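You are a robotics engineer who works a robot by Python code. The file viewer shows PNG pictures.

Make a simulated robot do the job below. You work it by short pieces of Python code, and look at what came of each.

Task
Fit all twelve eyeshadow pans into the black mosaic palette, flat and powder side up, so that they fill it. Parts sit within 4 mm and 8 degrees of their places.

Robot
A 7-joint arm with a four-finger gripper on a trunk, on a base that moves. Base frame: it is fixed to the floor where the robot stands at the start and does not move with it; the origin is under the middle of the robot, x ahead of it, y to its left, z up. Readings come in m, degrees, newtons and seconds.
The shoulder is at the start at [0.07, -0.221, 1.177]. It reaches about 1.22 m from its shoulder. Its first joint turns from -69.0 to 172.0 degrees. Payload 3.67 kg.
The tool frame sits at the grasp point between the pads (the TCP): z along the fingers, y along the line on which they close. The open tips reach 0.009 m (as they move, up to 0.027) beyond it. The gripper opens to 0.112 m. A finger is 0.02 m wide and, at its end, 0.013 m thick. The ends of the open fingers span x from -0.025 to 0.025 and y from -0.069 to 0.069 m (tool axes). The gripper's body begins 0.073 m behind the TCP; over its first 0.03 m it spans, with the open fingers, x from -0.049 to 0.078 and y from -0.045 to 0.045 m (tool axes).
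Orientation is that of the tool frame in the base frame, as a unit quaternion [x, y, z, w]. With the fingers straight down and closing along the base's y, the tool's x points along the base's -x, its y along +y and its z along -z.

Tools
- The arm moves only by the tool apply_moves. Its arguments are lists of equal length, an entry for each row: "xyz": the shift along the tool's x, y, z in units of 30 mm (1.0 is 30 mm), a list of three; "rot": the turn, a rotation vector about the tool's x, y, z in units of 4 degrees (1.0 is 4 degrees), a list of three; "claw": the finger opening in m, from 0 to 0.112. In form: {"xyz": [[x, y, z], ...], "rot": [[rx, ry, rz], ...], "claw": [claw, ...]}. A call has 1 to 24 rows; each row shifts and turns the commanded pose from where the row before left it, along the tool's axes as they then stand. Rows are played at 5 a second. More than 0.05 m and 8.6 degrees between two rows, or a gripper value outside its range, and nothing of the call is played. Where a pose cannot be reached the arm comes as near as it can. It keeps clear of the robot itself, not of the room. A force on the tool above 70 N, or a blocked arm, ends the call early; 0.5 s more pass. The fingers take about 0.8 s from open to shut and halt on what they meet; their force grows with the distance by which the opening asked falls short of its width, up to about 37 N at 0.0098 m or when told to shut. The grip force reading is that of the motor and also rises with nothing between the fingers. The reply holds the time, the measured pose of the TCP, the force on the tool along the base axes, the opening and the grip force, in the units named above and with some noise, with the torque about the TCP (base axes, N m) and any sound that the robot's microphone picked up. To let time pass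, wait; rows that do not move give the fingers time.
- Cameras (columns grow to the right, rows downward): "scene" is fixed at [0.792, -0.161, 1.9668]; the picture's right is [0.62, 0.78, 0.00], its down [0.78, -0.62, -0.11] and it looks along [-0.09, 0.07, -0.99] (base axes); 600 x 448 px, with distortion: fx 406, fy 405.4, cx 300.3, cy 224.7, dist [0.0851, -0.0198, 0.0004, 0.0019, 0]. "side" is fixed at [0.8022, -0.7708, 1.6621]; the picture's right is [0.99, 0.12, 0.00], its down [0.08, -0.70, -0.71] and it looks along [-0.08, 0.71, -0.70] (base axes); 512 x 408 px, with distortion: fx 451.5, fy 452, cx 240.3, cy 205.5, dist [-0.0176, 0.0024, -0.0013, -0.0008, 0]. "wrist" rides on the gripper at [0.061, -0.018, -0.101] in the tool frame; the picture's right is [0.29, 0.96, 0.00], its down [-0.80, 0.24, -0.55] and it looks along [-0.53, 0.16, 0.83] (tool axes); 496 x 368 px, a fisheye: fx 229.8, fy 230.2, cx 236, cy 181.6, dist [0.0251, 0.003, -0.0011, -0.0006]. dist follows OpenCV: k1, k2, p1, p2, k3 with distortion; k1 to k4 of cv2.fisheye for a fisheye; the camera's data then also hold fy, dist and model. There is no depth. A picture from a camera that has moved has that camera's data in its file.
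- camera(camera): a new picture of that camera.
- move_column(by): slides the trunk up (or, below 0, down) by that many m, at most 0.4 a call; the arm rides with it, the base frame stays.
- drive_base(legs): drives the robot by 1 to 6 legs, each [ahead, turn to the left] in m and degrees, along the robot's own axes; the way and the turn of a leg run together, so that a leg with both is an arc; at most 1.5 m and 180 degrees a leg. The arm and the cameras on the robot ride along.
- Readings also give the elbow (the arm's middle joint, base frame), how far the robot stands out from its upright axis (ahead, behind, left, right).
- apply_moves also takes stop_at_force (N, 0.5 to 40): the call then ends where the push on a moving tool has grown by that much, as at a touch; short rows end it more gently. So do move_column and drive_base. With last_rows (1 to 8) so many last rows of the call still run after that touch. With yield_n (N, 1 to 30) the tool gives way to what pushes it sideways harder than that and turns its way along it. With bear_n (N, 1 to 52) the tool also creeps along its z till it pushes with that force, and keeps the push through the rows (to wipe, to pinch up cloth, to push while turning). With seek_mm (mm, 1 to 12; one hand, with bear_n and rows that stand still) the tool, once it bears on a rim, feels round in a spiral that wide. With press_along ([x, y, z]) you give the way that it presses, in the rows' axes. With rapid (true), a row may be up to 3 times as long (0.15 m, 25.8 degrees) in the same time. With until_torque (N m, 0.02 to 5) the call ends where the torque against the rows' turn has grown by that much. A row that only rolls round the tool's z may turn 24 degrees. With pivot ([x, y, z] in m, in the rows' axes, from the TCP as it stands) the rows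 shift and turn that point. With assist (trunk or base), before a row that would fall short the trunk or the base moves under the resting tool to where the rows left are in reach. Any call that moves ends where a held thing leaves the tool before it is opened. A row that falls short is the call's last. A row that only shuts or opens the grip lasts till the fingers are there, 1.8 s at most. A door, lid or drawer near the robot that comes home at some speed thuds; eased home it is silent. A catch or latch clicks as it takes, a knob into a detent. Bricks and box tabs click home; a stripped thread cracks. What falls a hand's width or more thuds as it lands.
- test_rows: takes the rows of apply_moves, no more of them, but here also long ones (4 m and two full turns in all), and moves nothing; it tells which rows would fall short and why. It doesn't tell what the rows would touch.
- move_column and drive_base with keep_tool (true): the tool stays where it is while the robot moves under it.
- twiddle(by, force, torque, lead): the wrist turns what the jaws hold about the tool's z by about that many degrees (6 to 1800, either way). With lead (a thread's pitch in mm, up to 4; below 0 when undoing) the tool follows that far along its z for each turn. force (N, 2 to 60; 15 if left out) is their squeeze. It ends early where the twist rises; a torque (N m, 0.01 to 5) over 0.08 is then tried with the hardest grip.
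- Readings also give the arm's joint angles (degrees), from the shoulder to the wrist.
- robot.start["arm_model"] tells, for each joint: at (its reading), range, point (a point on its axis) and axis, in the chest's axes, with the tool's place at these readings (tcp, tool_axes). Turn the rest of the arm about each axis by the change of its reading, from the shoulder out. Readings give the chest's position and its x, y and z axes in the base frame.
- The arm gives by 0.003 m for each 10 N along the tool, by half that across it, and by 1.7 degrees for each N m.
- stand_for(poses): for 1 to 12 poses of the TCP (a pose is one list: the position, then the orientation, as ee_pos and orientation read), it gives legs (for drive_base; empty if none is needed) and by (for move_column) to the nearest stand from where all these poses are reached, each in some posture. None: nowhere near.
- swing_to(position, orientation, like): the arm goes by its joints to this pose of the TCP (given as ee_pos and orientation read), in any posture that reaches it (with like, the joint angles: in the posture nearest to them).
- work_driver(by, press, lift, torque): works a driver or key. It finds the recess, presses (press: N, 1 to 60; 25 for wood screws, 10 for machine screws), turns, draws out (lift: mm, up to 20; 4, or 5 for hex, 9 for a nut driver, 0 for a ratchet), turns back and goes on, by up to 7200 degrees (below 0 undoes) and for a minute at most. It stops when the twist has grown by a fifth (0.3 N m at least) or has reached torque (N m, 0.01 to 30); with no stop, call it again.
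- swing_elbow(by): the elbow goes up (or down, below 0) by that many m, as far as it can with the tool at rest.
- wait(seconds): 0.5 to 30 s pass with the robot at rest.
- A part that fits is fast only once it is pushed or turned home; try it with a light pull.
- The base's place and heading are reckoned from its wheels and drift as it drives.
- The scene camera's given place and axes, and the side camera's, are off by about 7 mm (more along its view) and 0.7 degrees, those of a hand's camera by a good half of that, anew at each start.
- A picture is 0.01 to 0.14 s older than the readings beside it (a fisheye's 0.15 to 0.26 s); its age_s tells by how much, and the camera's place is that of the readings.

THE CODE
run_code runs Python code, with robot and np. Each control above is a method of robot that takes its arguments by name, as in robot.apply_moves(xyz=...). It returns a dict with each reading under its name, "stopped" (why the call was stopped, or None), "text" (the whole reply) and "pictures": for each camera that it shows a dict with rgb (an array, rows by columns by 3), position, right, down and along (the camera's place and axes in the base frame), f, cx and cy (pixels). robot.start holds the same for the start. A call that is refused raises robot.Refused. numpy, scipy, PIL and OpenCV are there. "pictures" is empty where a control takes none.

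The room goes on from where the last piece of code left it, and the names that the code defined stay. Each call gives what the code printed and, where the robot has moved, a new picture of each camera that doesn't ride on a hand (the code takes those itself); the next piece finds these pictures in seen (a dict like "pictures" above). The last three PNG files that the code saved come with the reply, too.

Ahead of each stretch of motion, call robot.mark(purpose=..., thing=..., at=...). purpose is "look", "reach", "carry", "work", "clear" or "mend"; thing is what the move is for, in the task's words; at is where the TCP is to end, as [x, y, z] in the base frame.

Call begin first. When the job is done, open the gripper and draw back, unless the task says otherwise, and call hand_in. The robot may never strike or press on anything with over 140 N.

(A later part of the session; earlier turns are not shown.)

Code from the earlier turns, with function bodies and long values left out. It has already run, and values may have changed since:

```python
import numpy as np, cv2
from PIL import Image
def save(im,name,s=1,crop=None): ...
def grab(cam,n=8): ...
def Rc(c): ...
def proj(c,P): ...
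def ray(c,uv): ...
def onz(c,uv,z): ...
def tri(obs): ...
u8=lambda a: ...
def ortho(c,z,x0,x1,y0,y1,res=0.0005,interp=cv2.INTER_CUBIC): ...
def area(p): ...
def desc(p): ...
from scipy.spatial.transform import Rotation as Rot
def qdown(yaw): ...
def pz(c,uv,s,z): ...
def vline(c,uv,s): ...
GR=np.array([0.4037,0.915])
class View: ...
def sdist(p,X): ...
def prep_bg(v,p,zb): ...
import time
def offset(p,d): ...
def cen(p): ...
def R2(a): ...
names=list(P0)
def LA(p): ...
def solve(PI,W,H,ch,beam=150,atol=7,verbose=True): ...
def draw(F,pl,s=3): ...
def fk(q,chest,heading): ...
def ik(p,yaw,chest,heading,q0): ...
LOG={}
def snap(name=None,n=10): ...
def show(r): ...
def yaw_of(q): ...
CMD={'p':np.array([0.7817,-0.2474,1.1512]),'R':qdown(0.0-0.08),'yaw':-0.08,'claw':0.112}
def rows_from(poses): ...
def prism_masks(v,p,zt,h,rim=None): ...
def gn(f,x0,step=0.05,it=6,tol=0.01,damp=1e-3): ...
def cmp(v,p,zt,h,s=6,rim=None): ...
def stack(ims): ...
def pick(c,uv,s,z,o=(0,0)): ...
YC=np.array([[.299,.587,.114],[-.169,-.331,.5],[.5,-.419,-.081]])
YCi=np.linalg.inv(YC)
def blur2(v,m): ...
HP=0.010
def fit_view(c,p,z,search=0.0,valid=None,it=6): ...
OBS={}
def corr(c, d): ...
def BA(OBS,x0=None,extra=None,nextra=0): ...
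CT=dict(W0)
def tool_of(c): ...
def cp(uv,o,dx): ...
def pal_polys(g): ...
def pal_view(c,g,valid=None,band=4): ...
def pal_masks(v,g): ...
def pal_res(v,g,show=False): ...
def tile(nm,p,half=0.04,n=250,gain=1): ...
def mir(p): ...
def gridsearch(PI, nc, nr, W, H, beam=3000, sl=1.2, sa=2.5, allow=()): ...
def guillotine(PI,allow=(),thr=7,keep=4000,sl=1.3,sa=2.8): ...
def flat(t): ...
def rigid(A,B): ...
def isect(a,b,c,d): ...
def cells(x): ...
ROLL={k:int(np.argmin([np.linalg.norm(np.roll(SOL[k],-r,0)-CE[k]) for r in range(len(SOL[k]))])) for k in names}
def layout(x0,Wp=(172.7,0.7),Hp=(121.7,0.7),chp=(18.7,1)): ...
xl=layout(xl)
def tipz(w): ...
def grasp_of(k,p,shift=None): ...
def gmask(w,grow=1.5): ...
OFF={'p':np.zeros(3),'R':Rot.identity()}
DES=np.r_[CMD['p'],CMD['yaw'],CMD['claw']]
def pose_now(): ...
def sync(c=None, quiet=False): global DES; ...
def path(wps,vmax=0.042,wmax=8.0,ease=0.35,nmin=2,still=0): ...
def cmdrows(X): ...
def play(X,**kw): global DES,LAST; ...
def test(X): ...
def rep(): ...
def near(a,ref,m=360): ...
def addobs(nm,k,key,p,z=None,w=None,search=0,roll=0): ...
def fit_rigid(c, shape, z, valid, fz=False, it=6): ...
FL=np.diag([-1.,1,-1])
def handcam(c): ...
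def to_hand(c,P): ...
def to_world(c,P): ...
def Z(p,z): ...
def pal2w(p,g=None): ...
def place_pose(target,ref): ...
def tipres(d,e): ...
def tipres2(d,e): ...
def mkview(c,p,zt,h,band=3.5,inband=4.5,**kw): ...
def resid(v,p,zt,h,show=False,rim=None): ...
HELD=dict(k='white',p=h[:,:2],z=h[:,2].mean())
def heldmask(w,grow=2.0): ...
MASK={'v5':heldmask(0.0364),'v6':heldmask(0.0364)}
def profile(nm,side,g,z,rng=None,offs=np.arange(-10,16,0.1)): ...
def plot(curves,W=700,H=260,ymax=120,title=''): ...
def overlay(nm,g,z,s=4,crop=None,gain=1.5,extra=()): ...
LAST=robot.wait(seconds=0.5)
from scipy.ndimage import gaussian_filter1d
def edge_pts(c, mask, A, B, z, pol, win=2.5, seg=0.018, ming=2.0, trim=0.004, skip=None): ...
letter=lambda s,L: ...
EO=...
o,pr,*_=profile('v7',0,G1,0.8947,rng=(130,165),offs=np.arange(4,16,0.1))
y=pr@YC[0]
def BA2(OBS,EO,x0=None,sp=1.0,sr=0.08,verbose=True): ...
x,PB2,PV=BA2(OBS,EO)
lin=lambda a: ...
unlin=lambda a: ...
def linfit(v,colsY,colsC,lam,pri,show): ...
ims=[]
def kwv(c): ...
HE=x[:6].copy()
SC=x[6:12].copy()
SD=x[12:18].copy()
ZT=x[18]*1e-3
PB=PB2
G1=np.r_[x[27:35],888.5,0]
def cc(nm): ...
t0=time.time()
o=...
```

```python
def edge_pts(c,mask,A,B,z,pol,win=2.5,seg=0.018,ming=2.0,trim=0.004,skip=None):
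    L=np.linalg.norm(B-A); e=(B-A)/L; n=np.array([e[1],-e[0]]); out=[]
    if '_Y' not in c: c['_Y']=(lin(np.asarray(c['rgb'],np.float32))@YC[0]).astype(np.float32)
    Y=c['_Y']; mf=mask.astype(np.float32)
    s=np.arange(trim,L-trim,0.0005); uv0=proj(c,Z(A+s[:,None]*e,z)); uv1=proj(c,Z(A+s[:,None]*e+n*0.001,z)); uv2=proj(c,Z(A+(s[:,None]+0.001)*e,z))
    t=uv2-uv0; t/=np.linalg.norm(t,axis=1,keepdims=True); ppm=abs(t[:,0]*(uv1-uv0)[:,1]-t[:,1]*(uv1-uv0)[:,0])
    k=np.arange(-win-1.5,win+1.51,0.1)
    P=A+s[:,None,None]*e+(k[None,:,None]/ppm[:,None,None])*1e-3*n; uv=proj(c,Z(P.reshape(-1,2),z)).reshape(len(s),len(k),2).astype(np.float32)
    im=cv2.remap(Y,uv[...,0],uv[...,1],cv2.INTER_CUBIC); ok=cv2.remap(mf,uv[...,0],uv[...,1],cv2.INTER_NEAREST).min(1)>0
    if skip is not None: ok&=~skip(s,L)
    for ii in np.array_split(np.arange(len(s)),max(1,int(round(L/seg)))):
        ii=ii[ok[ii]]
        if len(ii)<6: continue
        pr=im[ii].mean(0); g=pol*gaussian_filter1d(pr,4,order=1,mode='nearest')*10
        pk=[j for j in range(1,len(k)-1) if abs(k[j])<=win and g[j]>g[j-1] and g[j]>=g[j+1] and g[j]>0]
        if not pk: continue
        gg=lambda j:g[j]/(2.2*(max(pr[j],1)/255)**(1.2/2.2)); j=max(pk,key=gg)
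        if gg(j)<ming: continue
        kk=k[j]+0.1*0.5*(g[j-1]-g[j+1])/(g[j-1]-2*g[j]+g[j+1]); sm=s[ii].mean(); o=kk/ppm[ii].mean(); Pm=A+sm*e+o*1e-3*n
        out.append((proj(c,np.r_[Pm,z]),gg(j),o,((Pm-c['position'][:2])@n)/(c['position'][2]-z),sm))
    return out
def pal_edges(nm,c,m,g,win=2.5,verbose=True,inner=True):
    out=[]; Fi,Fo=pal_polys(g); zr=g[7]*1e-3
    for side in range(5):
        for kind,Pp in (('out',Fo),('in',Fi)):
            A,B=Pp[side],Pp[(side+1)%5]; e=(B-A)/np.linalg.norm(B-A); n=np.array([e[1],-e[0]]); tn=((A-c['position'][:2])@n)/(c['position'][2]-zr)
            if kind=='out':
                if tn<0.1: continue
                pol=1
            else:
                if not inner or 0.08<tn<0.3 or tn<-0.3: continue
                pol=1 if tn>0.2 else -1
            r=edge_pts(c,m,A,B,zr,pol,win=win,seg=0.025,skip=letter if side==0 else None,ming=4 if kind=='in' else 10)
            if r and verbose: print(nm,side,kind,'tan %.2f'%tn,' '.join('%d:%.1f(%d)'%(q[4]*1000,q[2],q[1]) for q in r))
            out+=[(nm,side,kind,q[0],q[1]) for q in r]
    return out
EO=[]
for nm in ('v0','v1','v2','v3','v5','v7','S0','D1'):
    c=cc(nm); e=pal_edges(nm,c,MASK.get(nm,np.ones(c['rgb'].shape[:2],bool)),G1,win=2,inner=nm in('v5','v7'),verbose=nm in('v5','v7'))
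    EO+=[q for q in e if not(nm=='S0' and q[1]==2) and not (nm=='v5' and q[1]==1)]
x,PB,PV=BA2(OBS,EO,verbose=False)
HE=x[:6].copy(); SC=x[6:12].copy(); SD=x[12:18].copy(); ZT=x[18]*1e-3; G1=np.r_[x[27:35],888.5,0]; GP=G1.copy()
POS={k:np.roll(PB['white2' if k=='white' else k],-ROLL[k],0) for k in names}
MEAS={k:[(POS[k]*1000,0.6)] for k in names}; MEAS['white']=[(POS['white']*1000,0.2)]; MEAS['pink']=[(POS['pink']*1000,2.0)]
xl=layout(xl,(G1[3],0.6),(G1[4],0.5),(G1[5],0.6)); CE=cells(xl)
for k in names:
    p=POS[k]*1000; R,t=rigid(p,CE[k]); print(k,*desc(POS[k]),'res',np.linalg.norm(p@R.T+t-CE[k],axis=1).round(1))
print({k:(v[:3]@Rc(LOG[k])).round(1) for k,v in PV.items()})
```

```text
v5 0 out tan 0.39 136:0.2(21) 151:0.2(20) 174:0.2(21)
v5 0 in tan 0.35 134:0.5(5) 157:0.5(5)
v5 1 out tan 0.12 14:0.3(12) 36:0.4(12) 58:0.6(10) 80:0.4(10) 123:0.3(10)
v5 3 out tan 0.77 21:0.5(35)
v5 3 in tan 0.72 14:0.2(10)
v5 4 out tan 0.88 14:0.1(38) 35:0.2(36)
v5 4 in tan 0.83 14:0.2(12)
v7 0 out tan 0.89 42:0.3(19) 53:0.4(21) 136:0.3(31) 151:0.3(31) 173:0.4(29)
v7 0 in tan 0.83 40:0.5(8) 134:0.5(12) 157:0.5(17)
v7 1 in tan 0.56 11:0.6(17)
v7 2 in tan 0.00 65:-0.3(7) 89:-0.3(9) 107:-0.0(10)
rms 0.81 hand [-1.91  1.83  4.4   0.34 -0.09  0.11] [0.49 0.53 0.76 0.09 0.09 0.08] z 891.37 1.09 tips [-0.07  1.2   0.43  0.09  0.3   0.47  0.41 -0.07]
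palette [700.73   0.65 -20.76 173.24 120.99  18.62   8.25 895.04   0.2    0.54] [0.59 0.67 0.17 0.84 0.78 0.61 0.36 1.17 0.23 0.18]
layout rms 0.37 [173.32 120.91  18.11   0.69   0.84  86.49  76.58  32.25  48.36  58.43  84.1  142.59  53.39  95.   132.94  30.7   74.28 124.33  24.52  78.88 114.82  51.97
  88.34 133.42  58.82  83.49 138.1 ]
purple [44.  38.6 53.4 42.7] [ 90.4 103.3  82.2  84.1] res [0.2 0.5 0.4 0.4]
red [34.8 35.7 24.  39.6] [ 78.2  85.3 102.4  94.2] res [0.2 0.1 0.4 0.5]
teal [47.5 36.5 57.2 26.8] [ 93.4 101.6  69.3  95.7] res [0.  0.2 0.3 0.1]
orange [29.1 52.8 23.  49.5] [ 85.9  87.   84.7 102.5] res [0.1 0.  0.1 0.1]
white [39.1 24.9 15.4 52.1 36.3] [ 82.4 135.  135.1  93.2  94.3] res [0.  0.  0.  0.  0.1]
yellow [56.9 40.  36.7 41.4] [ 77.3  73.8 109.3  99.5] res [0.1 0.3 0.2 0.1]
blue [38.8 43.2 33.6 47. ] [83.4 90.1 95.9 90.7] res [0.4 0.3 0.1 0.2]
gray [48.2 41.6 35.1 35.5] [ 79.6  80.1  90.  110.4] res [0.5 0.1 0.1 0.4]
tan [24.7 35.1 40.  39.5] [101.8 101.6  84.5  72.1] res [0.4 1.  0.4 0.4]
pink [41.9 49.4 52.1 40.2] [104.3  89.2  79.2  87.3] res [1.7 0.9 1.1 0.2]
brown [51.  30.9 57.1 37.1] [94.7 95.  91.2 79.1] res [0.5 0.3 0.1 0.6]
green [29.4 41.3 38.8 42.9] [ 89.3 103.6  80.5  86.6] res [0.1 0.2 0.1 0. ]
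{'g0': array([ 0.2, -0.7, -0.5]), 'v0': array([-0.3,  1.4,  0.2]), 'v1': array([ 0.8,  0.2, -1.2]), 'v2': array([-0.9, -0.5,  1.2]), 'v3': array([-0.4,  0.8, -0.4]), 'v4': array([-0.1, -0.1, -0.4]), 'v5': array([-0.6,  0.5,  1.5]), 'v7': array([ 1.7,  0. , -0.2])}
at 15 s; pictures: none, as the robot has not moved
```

```python
def true_tool(c):
    t=corr(CT,HE); R=Rc(c).T@Rc(t); return c['position']-R@t['position'],R
def tsync(c,quiet=False):
    global DES
    p,R=true_tool(c); R=Rot.from_matrix(R); OFF['p']=p-CMD['p']; OFF['R']=R*CMD['R'].inv(); DES[:3]=p
    if not quiet: print('true',p.round(4),'off mm',(OFF['p']*1000).round(2),'deg',np.degrees(OFF['R'].as_rotvec()).round(2),'tilt/yaw err',np.degrees((R*qdown(DES[3]).inv()).as_rotvec()).round(2))
def w2pal(p,g=None):
    g=GP if g is None else g
    return (np.asarray(p)[...,:2]*1000-g[:2])@R2(np.radians(g[2]))+[g[3]/2,g[4]/2]
def held_world(c):
    p,R=true_tool(c); return Z(HELD['p'],HELD['z'])@FL@R.T+p
def fit_held(nm,w=None):
    w=LOG[nm]['read']['gripper_width'] if w is None else w
    p,z,v,e=fit_rigid(handcam(LOG[nm]),HELD['p'],HELD['z'],gmask(w,0.5)); R,t=rigid(HELD['p'],p)
    print('held moved mm',((cen(p)-cen(HELD['p']))*1000).round(2),'deg',round(np.degrees(np.arctan2(R[1,0],R[0,0])),2),'rms',round(e,1)); HELD['p']=p; return v
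R,t=rigid(POS['white'],HELD['p']); HELD['p']=POS['white']@R.T+t
HELD['z']=ZT-true_tool(cc('g0'))[0][2]+ (tool_of(LOG['g0'])[0][2]-tool_of(LOG['g1'])[0][2]); print(HELD['z'])
fit_held('v7'); tsync(cc('v7'))
print((w2pal(held_world(cc('v7')))-CE['white']).round(2))
t,yp=place_pose(pal2w(CE['white']+[1.0,-0.8]),160); print(t,yp)
X=path([[*t,0.933,yp,0.032],[*t,0.9265,yp,0.032]],vmax=0.006,still=2); print(X.round(4))
play(X); rep(); c=snap('v8',20); sync(c)
save(u8(c['rgb']*1.5),'a.png',3)
```

```text
-0.020723102981088037
held moved mm [-1.04 -0.33] deg 0.05 rms 3.6
true [0.6682 0.058  0.9408] off mm [ 0.8  -0.42  1.22] deg [-0.07  0.03 -0.08] tilt/yaw err [-0.08 -0.16  0.06]
[[2.76 0.65]
 [2.77 0.47]
 [2.88 0.43]
 [2.92 0.37]
 [2.97 0.55]]
[0.66602312 0.05740194] 158.7189316810603
[[  0.6672   0.0577   0.9385 158.8176   0.032 ]
 [  0.666    0.0574   0.9335 158.7198   0.032 ]
 [  0.666    0.0574   0.9283 158.7189   0.032 ]
 [  0.666    0.0574   0.9265 158.7189   0.032 ]
 [  0.666    0.0574   0.9265 158.7189   0.032 ]
 [  0.666    0.0574   0.9265 158.7189   0.032 ]]
t 16.8 F [-1.0, -0.7, 0.2] M [0.01, -0.01, -0.02] w 0.0364 ff 14.1 J [134.3, 3.0, 38.4, 118.4, -53.2, -36.4, -84.5] elbow [0.5557, -0.2239, 1.5217] {}
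at [0.6663 0.0551 0.9249] off mm [ 1.1  -2.76 -0.36] deg [-0.09 -0.13  0.15] tilt/yaw err [-0.02 -0.16  0.24]
at 17 s; pictures: scene, side, a.png
```

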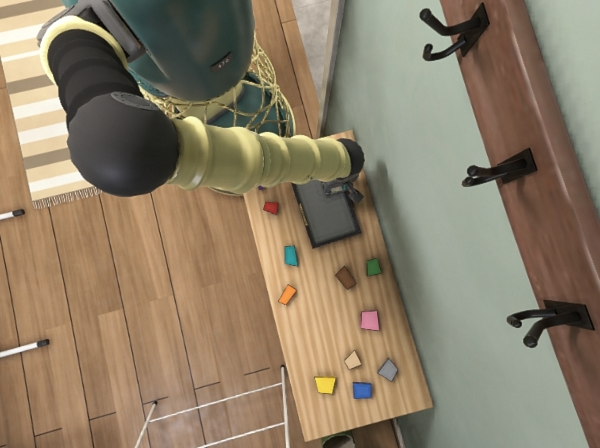

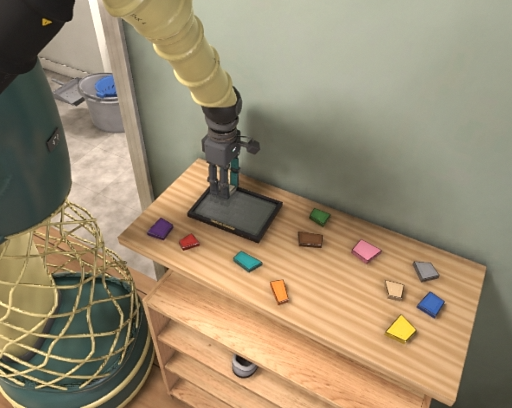

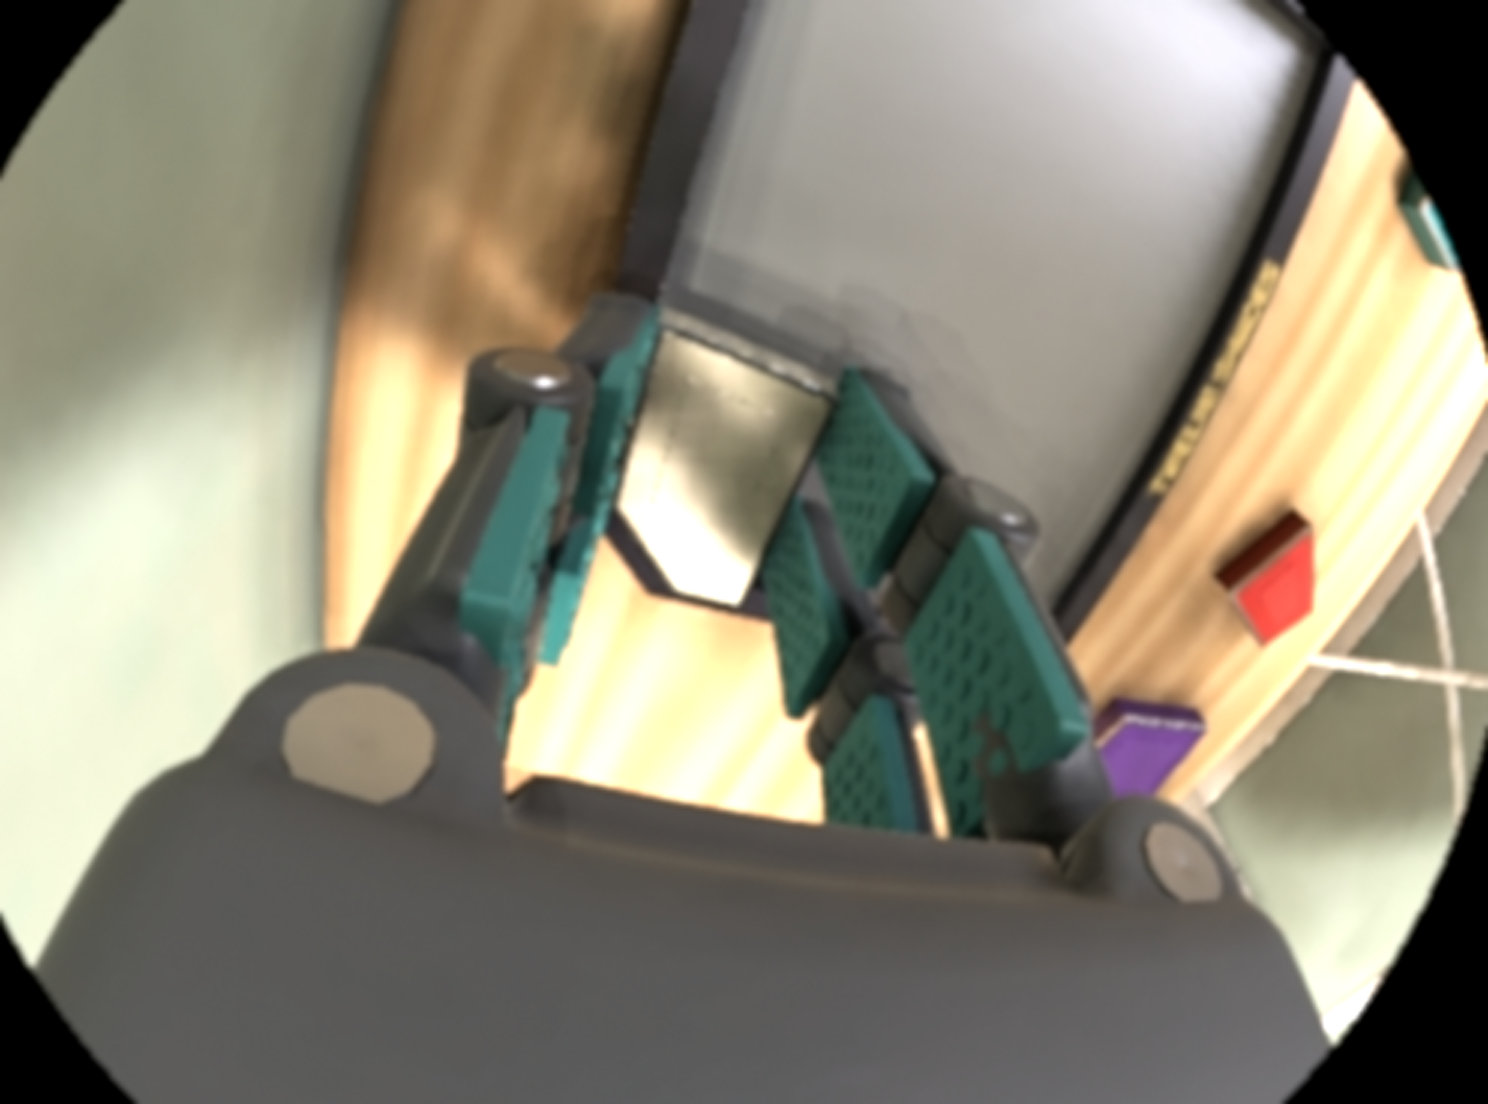

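```python
PLACED={}   # pans in the palette: polygon in base frame
ZP=0.8995   # top of a seated pan (to be refined)
def silh(c,p,zt,h=None,grow=0.0):
    h=HP if h is None else h; p=offset(p,grow); E=np.concatenate([p[i]+(p[(i+1)%len(p)]-p[i])*np.linspace(0,1,5)[:,None] for i in range(len(p))])
    m=np.zeros(c['rgb'].shape[:2],np.uint8); cv2.fillConvexPoly(m,np.round(cv2.convexHull(proj(c,np.r_[Z(E,zt),Z(E,zt-h)]).astype(np.float32))*16).astype(np.int32),1,shift=4); return m>0
def solve_view(nm,eo,po,sp=1.3,sr=0.1,verbose=True):
    c0=LOG[nm]; Fi,Fo=pal_polys(GP); zr=GP[7]*1e-3
    q=ray(c0,np.array([e[3] for e in eo]))@Rc(c0).T if eo else None
    def f(d):
        c=corr(c0,HE+d); r=[d[:3]/sp,d[3:]/sr]
        if eo:
            V=q@Rc(c); dd=[]
            for v,e in zip(V,eo):
                Pp=Fo if e[2]=='out' else Fi; N=np.cross(np.r_[Pp[e[1]],zr]-c['position'],np.r_[Pp[(e[1]+1)%5],zr]-c['position']); N/=np.linalg.norm(N)
                dd.append((v@N*c['f']-(0.2 if e[2]=='out' else 0))/(0.25 if e[2]=='out' else 0.4))
            dd=np.array(dd); r.append(dd/(1+(dd/1.5)**2)**0.25)
        for P,uv,s in po:
            dd=(proj(c,P)-uv).ravel()/s; r.append(dd/(1+(dd/2)**2)**0.25)
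        return np.concatenate(r)
    d,r,Hs=gn(f,PV.get(nm,np.zeros(6)),step=0.01,it=10,tol=0.003,damp=1e-6); PV[nm]=d
    if verbose:
        Cv=np.linalg.inv(Hs); print(nm,'shift',(d[:3]@Rc(c0)).round(2),'turn',(d[3:]@Rc(c0)).round(2),'sd',np.sqrt(np.diag(Rc(c0).T@Cv[:3,:3]@Rc(c0))).round(2),'res',r[6:].round(1))
def register(nm,loose=(),verbose=False):
    m=heldmask(LOG[nm]['read']['gripper_width']); MASK[nm]=m; po=[]
    for k in loose:
        c=cc(nm); p,z,v,e=fit_rigid(c,POS[k],ZT,m); po.append((Z(POS[k],ZT),proj(c,Z(p,ZT)),0.7))
    if po: solve_view(nm,[],po,verbose=False)
    for win in (3.5,2):
        eo=pal_edges(nm,cc(nm),m,GP,win=win,verbose=verbose and win==2); solve_view(nm,eo,po,verbose=win==2)
    return eo
eo=register('v8',['red'],True)
v=fit_held('v8'); print(fit_rigid(handcam(LOG['v8']),HELD['p'],HELD['z'],gmask(0.0364,0.5),fz=True)[1],fit_rigid(handcam(LOG['g1']),HELD['p'],HELD['z'],gmask(0.0364,0.5),fz=True)[1])
tsync(cc('v8')); hw=held_world(cc('v8')); print((w2pal(hw)-CE['white']).round(2),hw[:,2].round(4))
Image.fromarray(overlay('v8',GP,GP[7]*1e-3,7,(180,50,320,220),extra=[(hw[:,:2],hw[:,2].mean()),(hw[:,:2],hw[:,2].mean()-0.011)])).save('a.png')
```

```text
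v8 0 out tan 0.98 41:0.3(21) 53:0.3(21) 136:0.1(34) 152:0.1(32) 167:0.1(32)
v8 0 in tan 0.92 39:0.3(9) 134:0.2(13) 155:0.2(18)
v8 2 in tan 0.01 66:-0.9(7) 89:-0.9(8) 106:-0.6(9)
v8 3 out tan 0.46 24:0.1(38)
v8 shift [0.37 2.67 1.66] turn [-0.04 -0.03 -0.07] sd [0.44 0.29 0.26] res [-0.2  0.1 -0.4 -0.4 -0.4  0.4  0.2  0.3 -1.  -0.9  0.1  0.8 -0.6  0.8 -0.1  0.5 -0.2  0.  -0.5  0.1]
held moved mm [0.04 0.04] deg -0.08 rms 3.6
-0.021120071710471942 -0.02112018322760939
true [0.6667 0.0577 0.9266] off mm [ 1.53 -0.08  1.27] deg [-0.12 -0.16  0.08] tilt/yaw err [-0.05 -0.19  0.16]
[[ 1.53 -0.19]
 [ 1.54 -0.27]
 [ 1.6  -0.26]
 [ 1.6  -0.32]
 [ 1.64 -0.28]] [0.9059 0.9058 0.9057 0.9057 0.9059]
at 17 s; pictures: a.png
```

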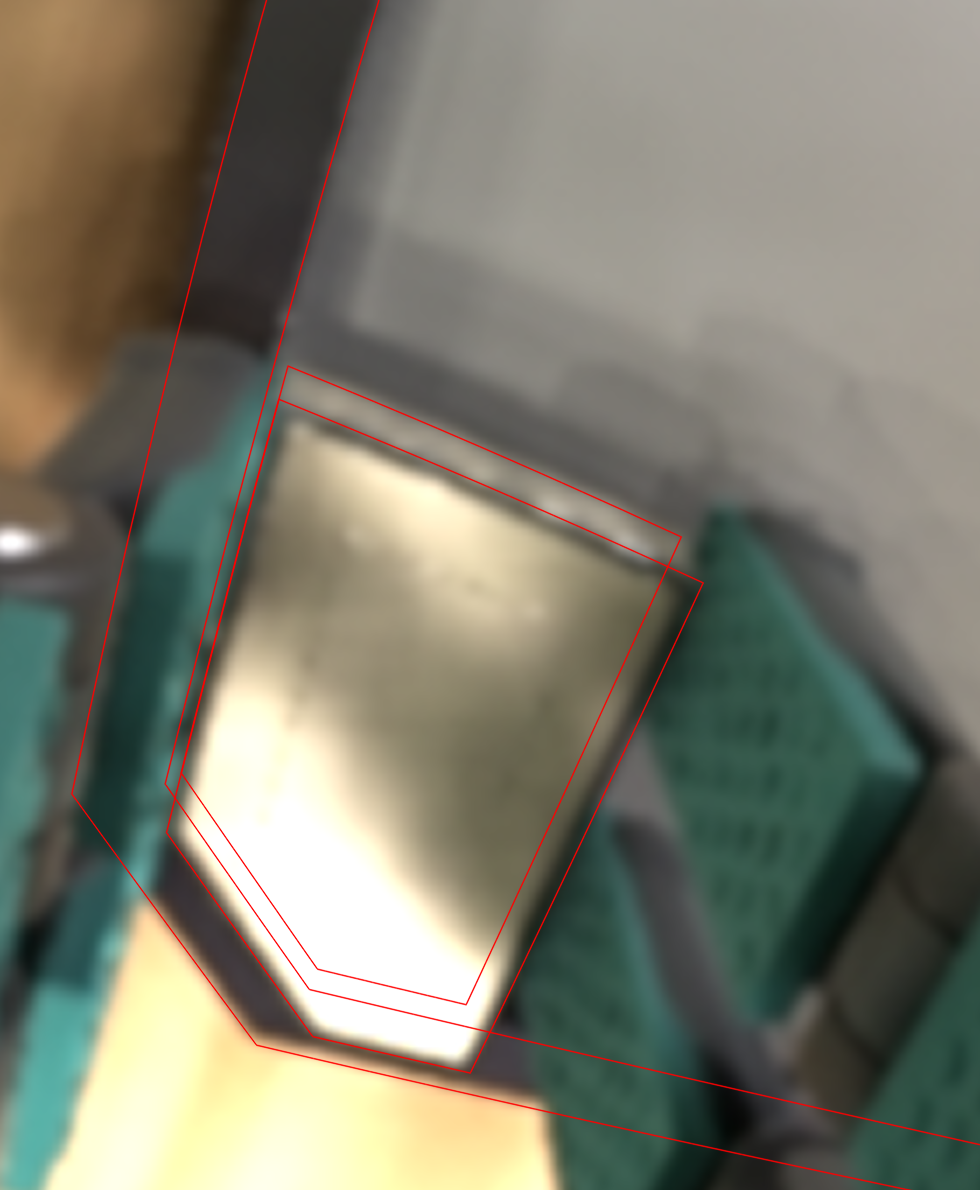

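```python
HELD['z']=-0.0211; fit_held('v8')
t,yp=place_pose(pal2w(CE['white']+[0.2,-0.2]),160); print(t,yp,DES)
p0=DES[:3].copy(); zs=np.r_[0.9250,0.9238,np.arange(0.9230,0.9160,-0.0007)]
X=[[*(p0[:2]+(t-p0[:2])*min(1,(i+1)/2)),z,yp,0.032] for i,z in enumerate(zs)]
robot.mark(purpose='carry',thing='white eyeshadow pan',at=[*t,0.921])
play(X,stop_at_force=2.5); print(LAST['text']); c=snap('v9',16)
eo=register('v9',['red']); v=fit_held('v9'); hw=held_world(cc('v9')); print(true_tool(cc('v9'))[0],(w2pal(hw)-CE['white']).round(2),hw[:,2].round(4))
Image.fromarray(overlay('v9',GP,GP[7]*1e-3,7,(180,50,320,220),extra=[(hw[:,:2],hw[:,2].mean())])).save('a.png')
```

```text
held moved mm [0.19 0.07] deg -0.11 rms 3.5
[0.66574332 0.058269  ] 158.90691519285684 [  0.66674606   0.05774809   0.92655183 158.71893168   0.032     ]
STOPPED: stopped in row 5: the force on the tool changed by as much as was asked; the commanded pose now lies on the row's line, as far along as the tool got
time: 18.2
ee_pos: [0.6649, 0.0578, 0.9205]
orientation: [0.983, -0.182, -0.002, -0.002]
contact_force: [-0.4, 0.3, 0.0]
moment: [0.01, -0.01, 0.02]
gripper_width: 0.0364
finger_force: 14.4
joint angles: [133.9, 3.1, 38.4, 118.4, -53.2, -36.1, -84.7]
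elbow: [0.5551, -0.2262, 1.5169]
joints allow a turn about the tool's z of: [110.0, -100.0]
trunk travel left (down, up): [-0.625, 0.215]
robot x, y, heading: [0.0939, -0.0002, -0.1]
stands out: [0.661, 0.28, 0.3, 0.318]
chest position: [0.0909, -0.0002, 1.1768]
chest axes: [[1.0, 0.0003, -0.0001], [-0.0003, 1.0, 0.0002], [0.0001, -0.0002, 1.0]]
stopped in row 5: the force on the tool changed by as much as was asked; the commanded pose now lies on the row's line, as far along as the tool got
v9 shift [2.23 0.82 1.01] turn [-0.06 -0.06 -0.04] sd [0.45 0.28 0.26] res [-0.  -0.3 -0.3 -0.4 -0.3  0.2  0.2  0.2 -0.4 -0.7 -0.4  1.5 -0.4  0.4 -0.1  0.1 -0.3  0.  -0.5  0.2]
held moved mm [0. 0.] deg 0.0 rms 3.5
[0.66522466 0.05777159 0.92298891] [[-0.21 -0.77]
 [-0.2  -0.8 ]
 [-0.16 -0.78]
 [-0.18 -0.83]
 [-0.14 -0.85]] [0.9018 0.902  0.902  0.902  0.9018]
at 18 s; pictures: scene, side, a.png
```

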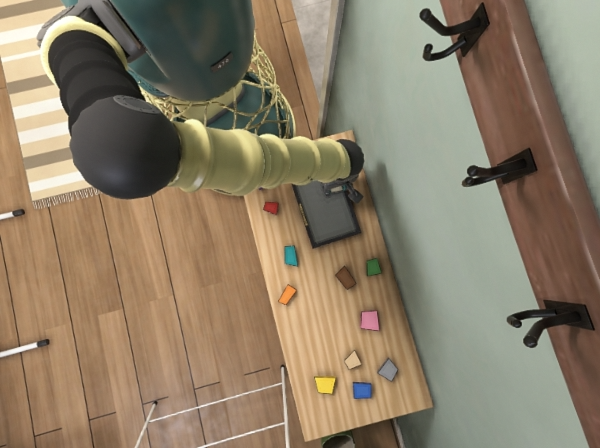

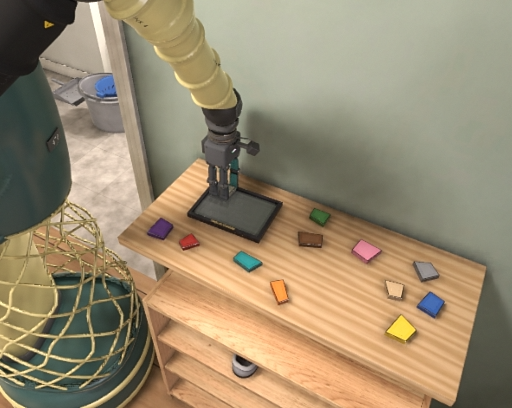

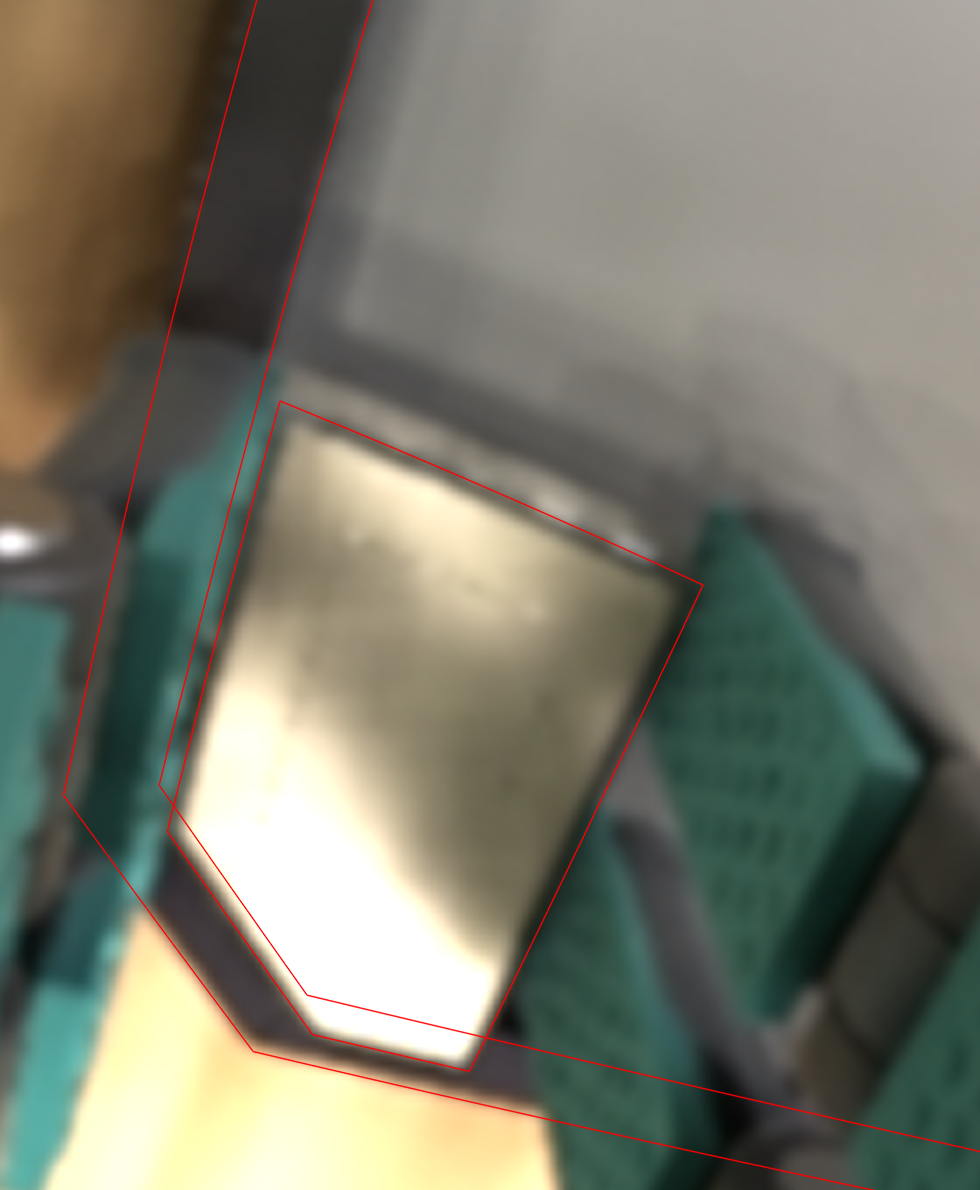

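```python
tsync(cc('v9')); hw9=held_world(cc('v9'))
robot.mark(purpose='clear',thing='white eyeshadow pan',at=list(DES[:3]))
X=[[*DES[:3],DES[3],w_] for w_ in (0.038,0.046,0.046,0.046)]
OFF['R']=qdown(DES[3])*CMD['R'].inv()   # no change of orientation
play(X); rep(); HELD=None; c=snap('v10',20)
eo=register('v10',['red']); c=cc('v10'); print(true_tool(c)[0])
p,z,v,e=fit_rigid(c,hw9[:,:2],0.901,gmask(0.046,0.5),fz=True); print((w2pal(p)-CE['white']).round(2),z,e)
for z in (0.897,0.899,0.901,0.903):
    p,z,v,e=fit_rigid(c,hw9[:,:2],z,gmask(0.046,0.5)); print(z,(w2pal(p)-CE['white']).mean(0).round(2),e)
Image.fromarray(np.hstack([cv2.resize(u8(LOG[n]['rgb'][50:220,180:320]*1.3),None,fx=5.5,fy=5.5,interpolation=cv2.INTER_CUBIC) for n in ('v9','v10')])).save('a.png')
```

```text
true [0.6652 0.0578 0.923 ] off mm [3.87 0.69 2.21] deg [-0.18 -0.22  0.04] tilt/yaw err [0.19 0.14 0.21]
t 19.4 F [0.1, -1.2, 0.4] M [-0.03, -0.02, -0.02] w 0.0457 ff 0.0 J [133.8, 3.1, 38.4, 118.4, -53.2, -36.1, -84.7] elbow [0.5569, -0.225, 1.517] {}
v10 shift [2.1  0.89 1.03] turn [-0.03 -0.06 -0.01] sd [0.35 0.27 0.25] res [-0.1 -0.2 -0.3 -0.3 -0.3  0.3  0.2  0.2 -0.4 -0.7 -0.3  1.8 -0.3 -0.  -0.5  0.1 -0.2  0.  -0.1 -0.2 -0.3 -0.2]
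[0.66528003 0.05760559 0.92281684]
[[-0.18 -0.44]
 [-0.17 -0.92]
 [ 0.07 -1.1 ]
 [ 0.23 -1.15]
 [ 0.3  -0.57]] 0.9001696856383137 2.95882073852759
0.897 [-1.41 -0.87] 4.34267882613107
0.899 [-0.52 -0.9 ] 3.274173910815894
0.901 [ 0.46 -0.77] 3.2032016939973227
0.903 [ 1.44 -0.7 ] 4.402217127912833
at 19 s; pictures: scene, side, a.png
```

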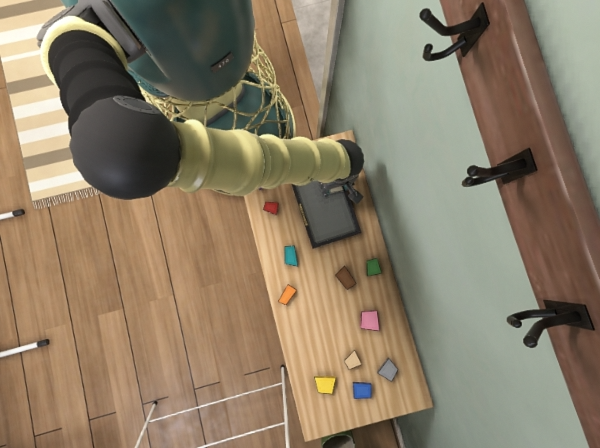

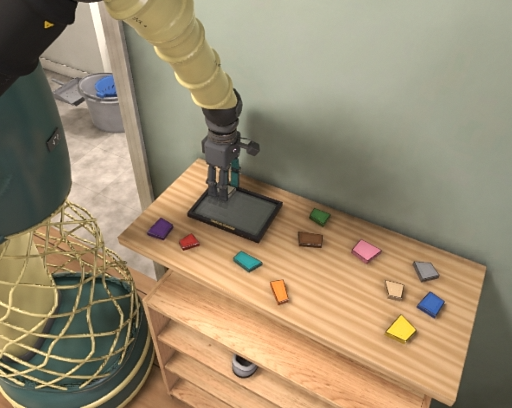

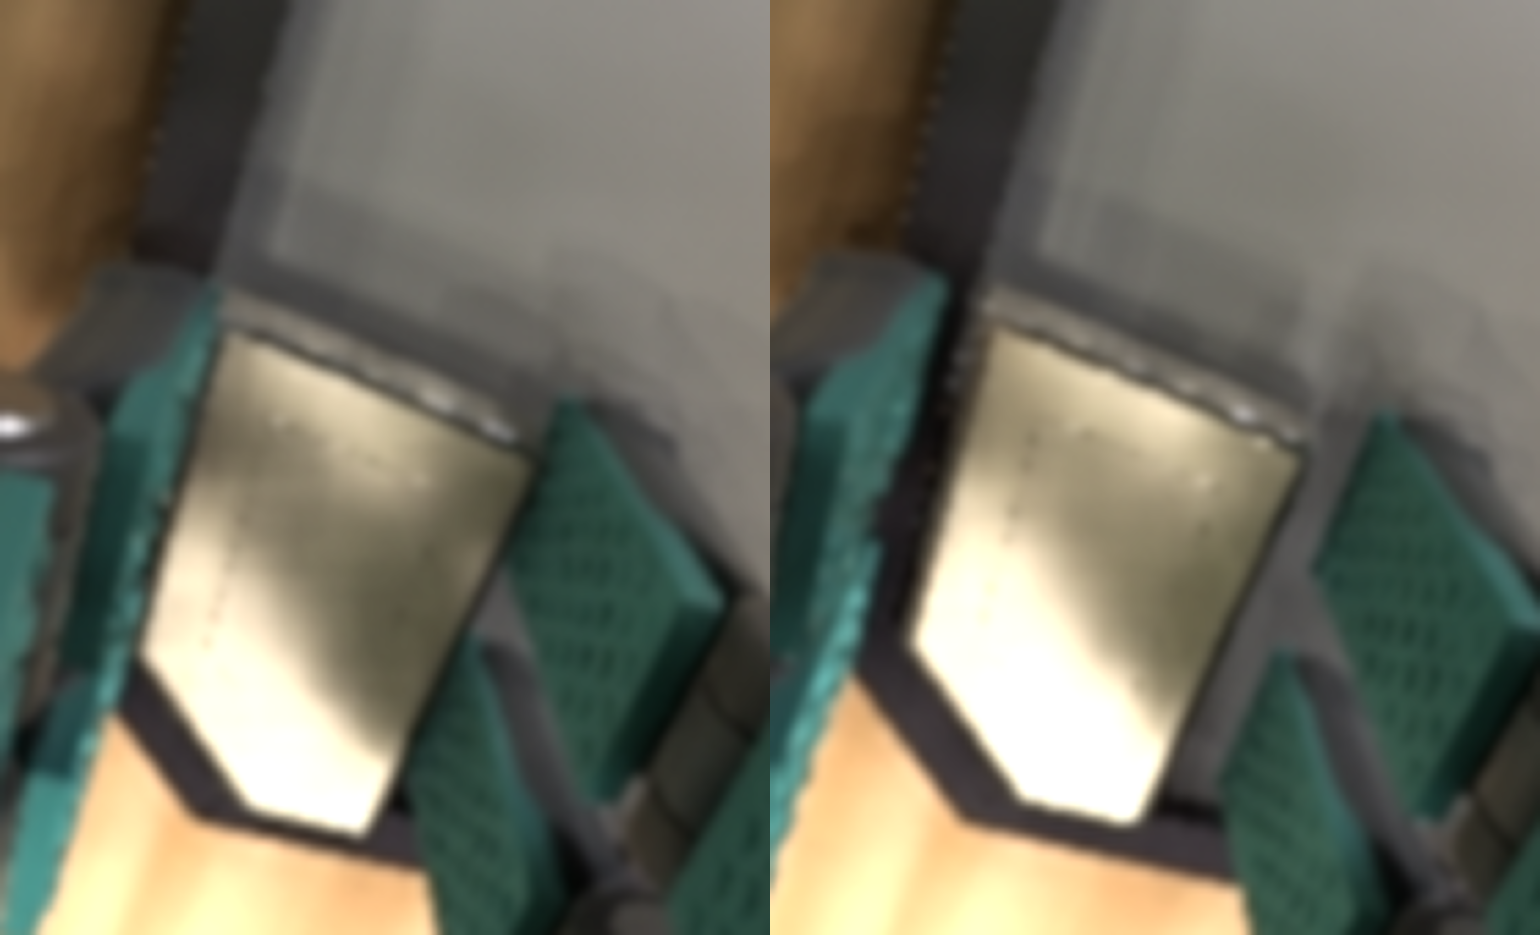

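```python
ZP=0.9002; HP=0.0108
p,z,v,e=fit_rigid(cc('v10'),hw9[:,:2],ZP,gmask(0.046,0.5)); PLACED['white']=p; print((w2pal(p)-CE['white']).round(2).tolist())
# bookkeeping of the commanded pose
CMD['R']=Rot.from_rotvec(np.radians([-0.12,-0.16,0.08])).inv()*qdown(158.907); pt=true_tool(cc('v10'))[0]; CMD['p']=pt-np.array([1.3,-0.2,1.3])*1e-3
OFF.update(p=pt-CMD['p'],R=Rot.identity()); DES[:3]=pt; DES[3]=158.83
def play(X,**kw):
    global LAST,DES
    X=np.array(X,float); assert len(X)<=48
    for ch in ([X] if len(X)<=24 else [X[:len(X)//2],X[len(X)//2:]]):
        ps=cmdrows(ch); LAST=robot.apply_moves(**rows_from(ps),**kw)
        if LAST['stopped']:
            print('STOPPED:',LAST['stopped']); import re; m=re.search(r'row (\d+)',LAST['stopped']); i=int(m.group(1))-1 if m else len(ch)-1
            i=max(i-1,0); CMD.update(p=ps[i][0],R=ps[i][1]); DES=ch[i].copy(); return LAST
        CMD.update(p=ps[-1][0],R=ps[-1][1]); DES=ch[-1].copy()
    return LAST
def tsync(c,quiet=False):
    p,R=true_tool(c); R=Rot.from_matrix(R); OFF['p']=p-CMD['p']; DES[:3]=p; er=np.degrees((R*CMD['R'].inv()).as_rotvec())
    if not quiet: print('true',p.round(4),'off mm',(OFF['p']*1000).round(2),'deg',er.round(2))
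    return er
# table's back edge
for nm,uv,s in (('v5',[(300,60),(312,220),(345,380),(395,530)],3),('v7',[(425,20),(385,230),(352,450),(346,620)],3),('v3',[(1140,775),(1300,680),(1470,565)],3),('v4',[(1190,790),(1350,695),(1470,615)],3),('v2',[(1150,660),(1300,548),(1470,395)],3)):
    P=onz(cc(nm),(np.array(uv,float)+.5)/s-.5,ZT-HP)[:,:2]; print(nm,P.round(3).tolist(),(P@GR).round(4))
print('green',cen(POS['green'])@GR,[ (k,round(cen(POS[k])@GR,3)) for k in ('gray','pink','brown')])
a,va=vline(cc('S0'),[(858,5),(808,325)],2.5); b,vb=vline(cc('D0'),[(368,205),(432,545)],2.8)
t=np.linalg.solve(np.c_[va.mean(0),-vb.mean(0)],b-a); print('door frame',(a+t[0]*va.mean(0))@GR,'baseboard',pz(cc('S0'),[(990,1048),(1010,1115)],2.5,0.08)@GR)
# the hand's outline at the start, seen from the side
c=cc('D0'); im=cv2.resize(u8(c['rgb']*1.6),None,fx=6,fy=6,interpolation=cv2.INTER_CUBIC); p0=true_tool(cc('v0'))[0]
for dx in (-0.049,0,0.049):
    uv=(proj(c,[[p0[0]+dx,p0[1],p0[2]+z] for z in (0.0,0.3)])+.5)*6; cv2.line(im,tuple(uv[0].astype(int)),tuple(uv[1].astype(int)),(255,0,0),1)
Image.fromarray(im[150:1450,800:1600]).save('a.png')
```

```text
[[-0.18, -0.45], [-0.17, -0.92], [0.07, -1.09], [0.23, -1.15], [0.29, -0.58]]
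v5 [[0.857, 0.074], [0.811, 0.098], [0.761, 0.121], [0.705, 0.142]] [0.4137 0.4175 0.4178 0.4141]
v7 [[0.766, 0.114], [0.719, 0.133], [0.663, 0.158], [0.605, 0.184]] [0.4138 0.4115 0.4126 0.4121]
v3 [[0.945, 0.041], [0.85, 0.072], [0.725, 0.124]] [0.4191 0.409  0.4064]
v4 [[0.98, 0.028], [0.888, 0.063], [0.803, 0.104]] [0.4212 0.4163 0.4193]
v2 [[0.924, 0.051], [0.818, 0.086], [0.668, 0.137]] [0.4199 0.4093 0.3955]
green 0.3646046517994226 [('gray', np.float64(0.328)), ('pink', np.float64(0.317)), ('brown', np.float64(0.285))]
door frame 0.4103695327841825 baseboard [0.43539695 0.43684363]
at 19 s; pictures: a.png
```

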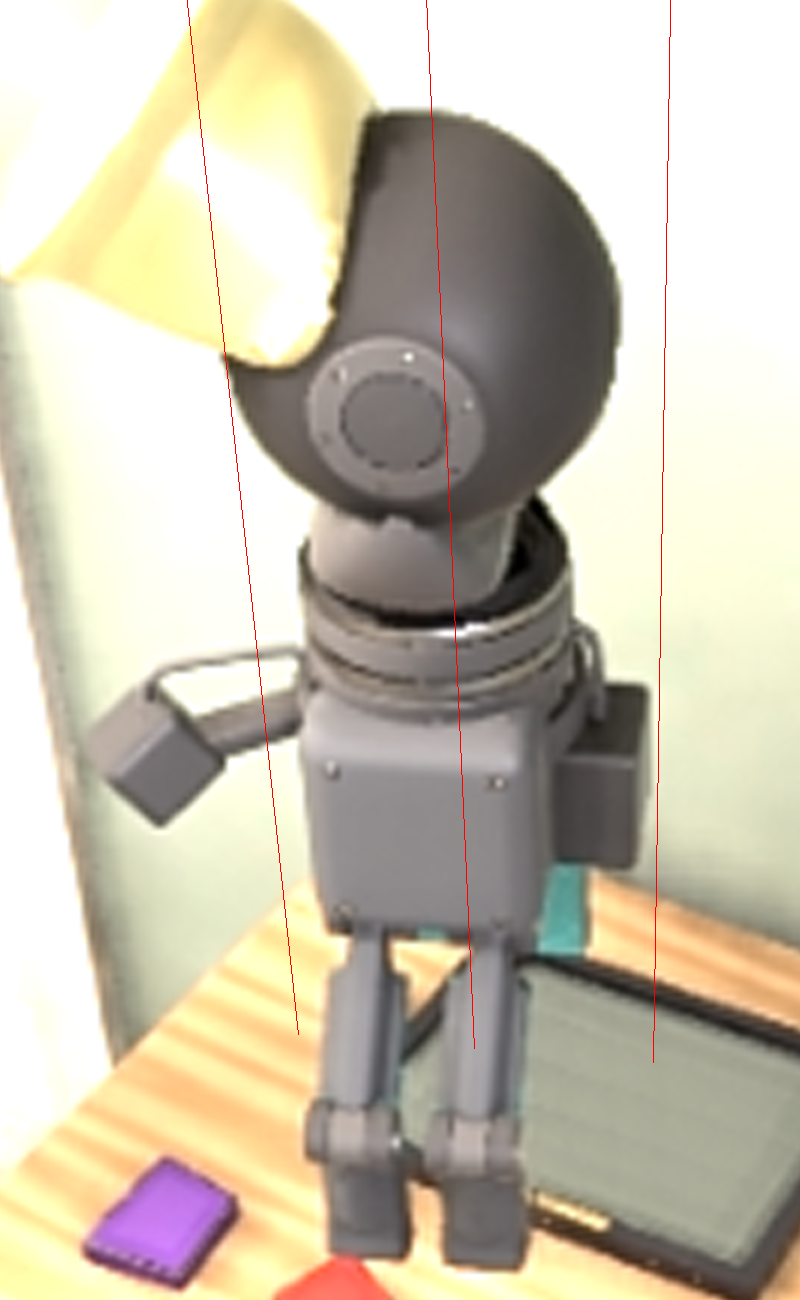

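```python
WALL=0.412; GZ=0.0228; TIPR=0.027
def wallgap(X):
    out=[]
    for x in X:
        R=qdown(x[3]).as_matrix()[:2,:2]; k=x[4]/2+0.026
        P=np.array([[-0.049,0.03],[-0.049,-0.03],[0.03,0.045],[0.03,-0.045],[-0.03,0.045],[-0.03,-0.045],[0.08,0.0],[0.075,-0.04],[0.027,k],[0.027,-k],[-0.027,k],[-0.027,-k]])
        out.append(WALL-max(((P@R.T+x[:2])@GR).max(),x[:2]@GR+0.046))
    return np.array(out)
SHIFT={'green':-0.009}
def gpose(k,p,ref):
    g_,yw,wd,s=grasp_of(k,p,SHIFT.get(k)); return g_,near(yw,ref,180),wd
def go_pick(k,yref,via=(),run=True,zt=0.962):
    g_,yw,wd=gpose(k,POS[k],yref); op=round(wd+0.014,4); zh=ZT+GZ+0.021; p0=DES[:2]; y0=DES[3]; d=g_-p0; L=np.linalg.norm(d); u=d/L
    wps=[[*(p0+u*0.002),DES[2]+0.014,y0+np.sign(yw-y0)*min(2,abs(yw-y0)*0.03),DES[4]]]
    wps+=[list(v)+[op] for v in via] if via else [[*(p0+d*0.5),zt+min(L*0.04,0.015),(y0+yw)/2,op]]
    wps+=[[*g_,zh,yw,op]]
    X=path(wps,still=1); print(k,'rows',len(X),'yaw %.0f -> %.0f'%(y0,yw),'wall',wallgap(X).min().round(3),test(X))
    if not run: return X
    robot.mark(purpose='reach',thing=k+' eyeshadow pan',at=[*g_,ZT+GZ]); play(X); rep()
    return look_pick(k)
def look_pick(k,tag='_h'):
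    nm=k+tag; snap(nm,16); c=cc(nm); m=gmask(LOG[nm]['read']['gripper_width']); R,t=rigid(CE[k]*1e-3,POS[k]); s=CE[k]*1e-3@R.T+t
    zc=CMD['p'][2]+OFF['p'][2]-true_tool(c)[0][2]          # height by the command, less the reported one
    p=fit_view(c,s,ZT,search=0.004,valid=m,it=1)[0]; R,t=rigid(s,p)
    p,z,v,e=fit_rigid(c,s@R.T+t,ZT,m,fz=True)
    dz=np.average([0,zc,ZT-z],weights=[1/1.3**2,1/1.2**2,1/0.9**2]); PV[nm]=np.r_[Rc(LOG[nm])@[0,0,dz*1000],0,0,0]; c=cc(nm)
    q,v,e,Hs=fit_view(c,onz(c,proj(cc(LOG[nm]),Z(p,z)),ZT)[:,:2],ZT,valid=m)
    R,t=rigid(POS[k],q); print('height: by command %.1f, by size %.1f, used %.1f mm'%(zc*1000,(ZT-z)*1000,dz*1000),'| moved',((cen(q)-cen(POS[k]))*1000).round(1),round(np.degrees(np.arctan2(R[1,0],R[0,0])),1),'rms',round(e,1))
    print('seen ',*desc(q)); print('slot ',*desc(CE[k]*1e-3))
    POS[k]=q; tsync(c); Image.fromarray(stack([cmp(v,q,ZT,HP,4),cv2.resize(u8(c['rgb'][:280]),None,fx=2.2,fy=2.2,interpolation=cv2.INTER_CUBIC)])).save('a.png')
g_,yw,wd=gpose('green',POS['green'],63); print(g_,yw,wd,g_@GR)
via=[(0.76,0.005,0.968,118),(*(g_-GR*0.022+[-0.018,0.008]),0.955,yw+3)]
X=go_pick('green',63,via,run=False); print(np.c_[X,wallgap(X)].round(3))
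```

```text
[ 0.89931925 -0.00804304] 63.14755420086114 0.042795357195591806 0.35569579913585925
green rows 15 yaw 159 -> 63 wall 0.006 every row is in reach
[[  0.669   0.057   0.939 155.657   0.046   0.041]
 [  0.684   0.048   0.952 147.694   0.046   0.04 ]
 [  0.703   0.036   0.96  139.731   0.051   0.039]
 [  0.725   0.022   0.965 131.768   0.051   0.041]
 [  0.746   0.011   0.967 123.806   0.057   0.041]
 [  0.765   0.003   0.968 115.843   0.057   0.041]
 [  0.78   -0.002   0.968 107.88    0.057   0.042]
 [  0.794  -0.007   0.967  99.917   0.057   0.04 ]
 [  0.807  -0.011   0.966  91.954   0.057   0.039]
 [  0.821  -0.015   0.964  83.992   0.057   0.038]
 [  0.838  -0.018   0.961  76.029   0.057   0.037]
 [  0.863  -0.02    0.957  68.066   0.057   0.032]
 [  0.889  -0.014   0.944  64.092   0.057   0.016]
 [  0.899  -0.008   0.935  63.148   0.057   0.006]
 [  0.899  -0.008   0.935  63.148   0.057   0.006]]
at 19 s; pictures: scene, side
```

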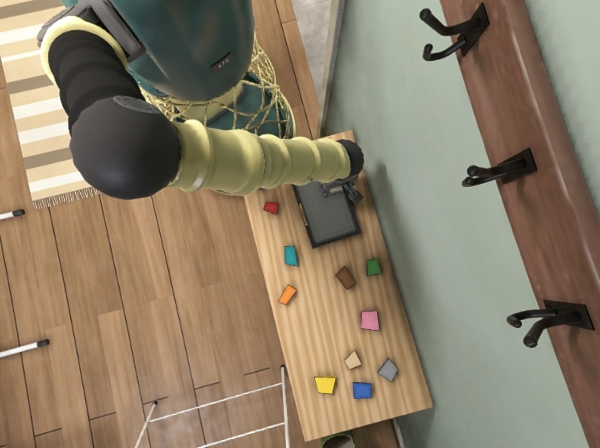

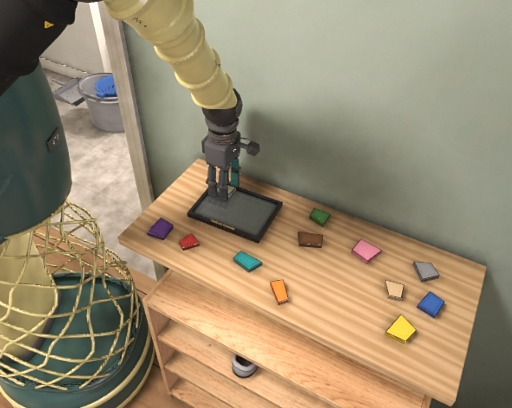

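```python
go_pick('green',63,via)
```

```text
green rows 15 yaw 159 -> 63 wall 0.006 every row is in reach
t 22.8 F [-0.1, 0.2, 0.7] M [0.0, 0.0, -0.01] w 0.0569 ff 0.1 J [129.2, -3.3, 20.6, 88.3, -20.1, -44.1, -32.9] elbow [0.5865, -0.1755, 1.4793] {}
height: by command -0.3, by size 0.1, used -0.0 mm | moved [-1.6 -1. ] -1.4 rms 1.7
seen  [29.4 41.2 38.7 43.2] [ 89.1 103.8  80.9  86.2]
slot  [29.4 41.6 38.7 42.7] [ 90.  102.9  80.3  86.7]
true [ 0.8992 -0.0088  0.9354] off mm [ 1.17 -0.95  1.57] deg [0.08 0.15 0.3 ]
at 23 s; pictures: scene, side, a.png
```

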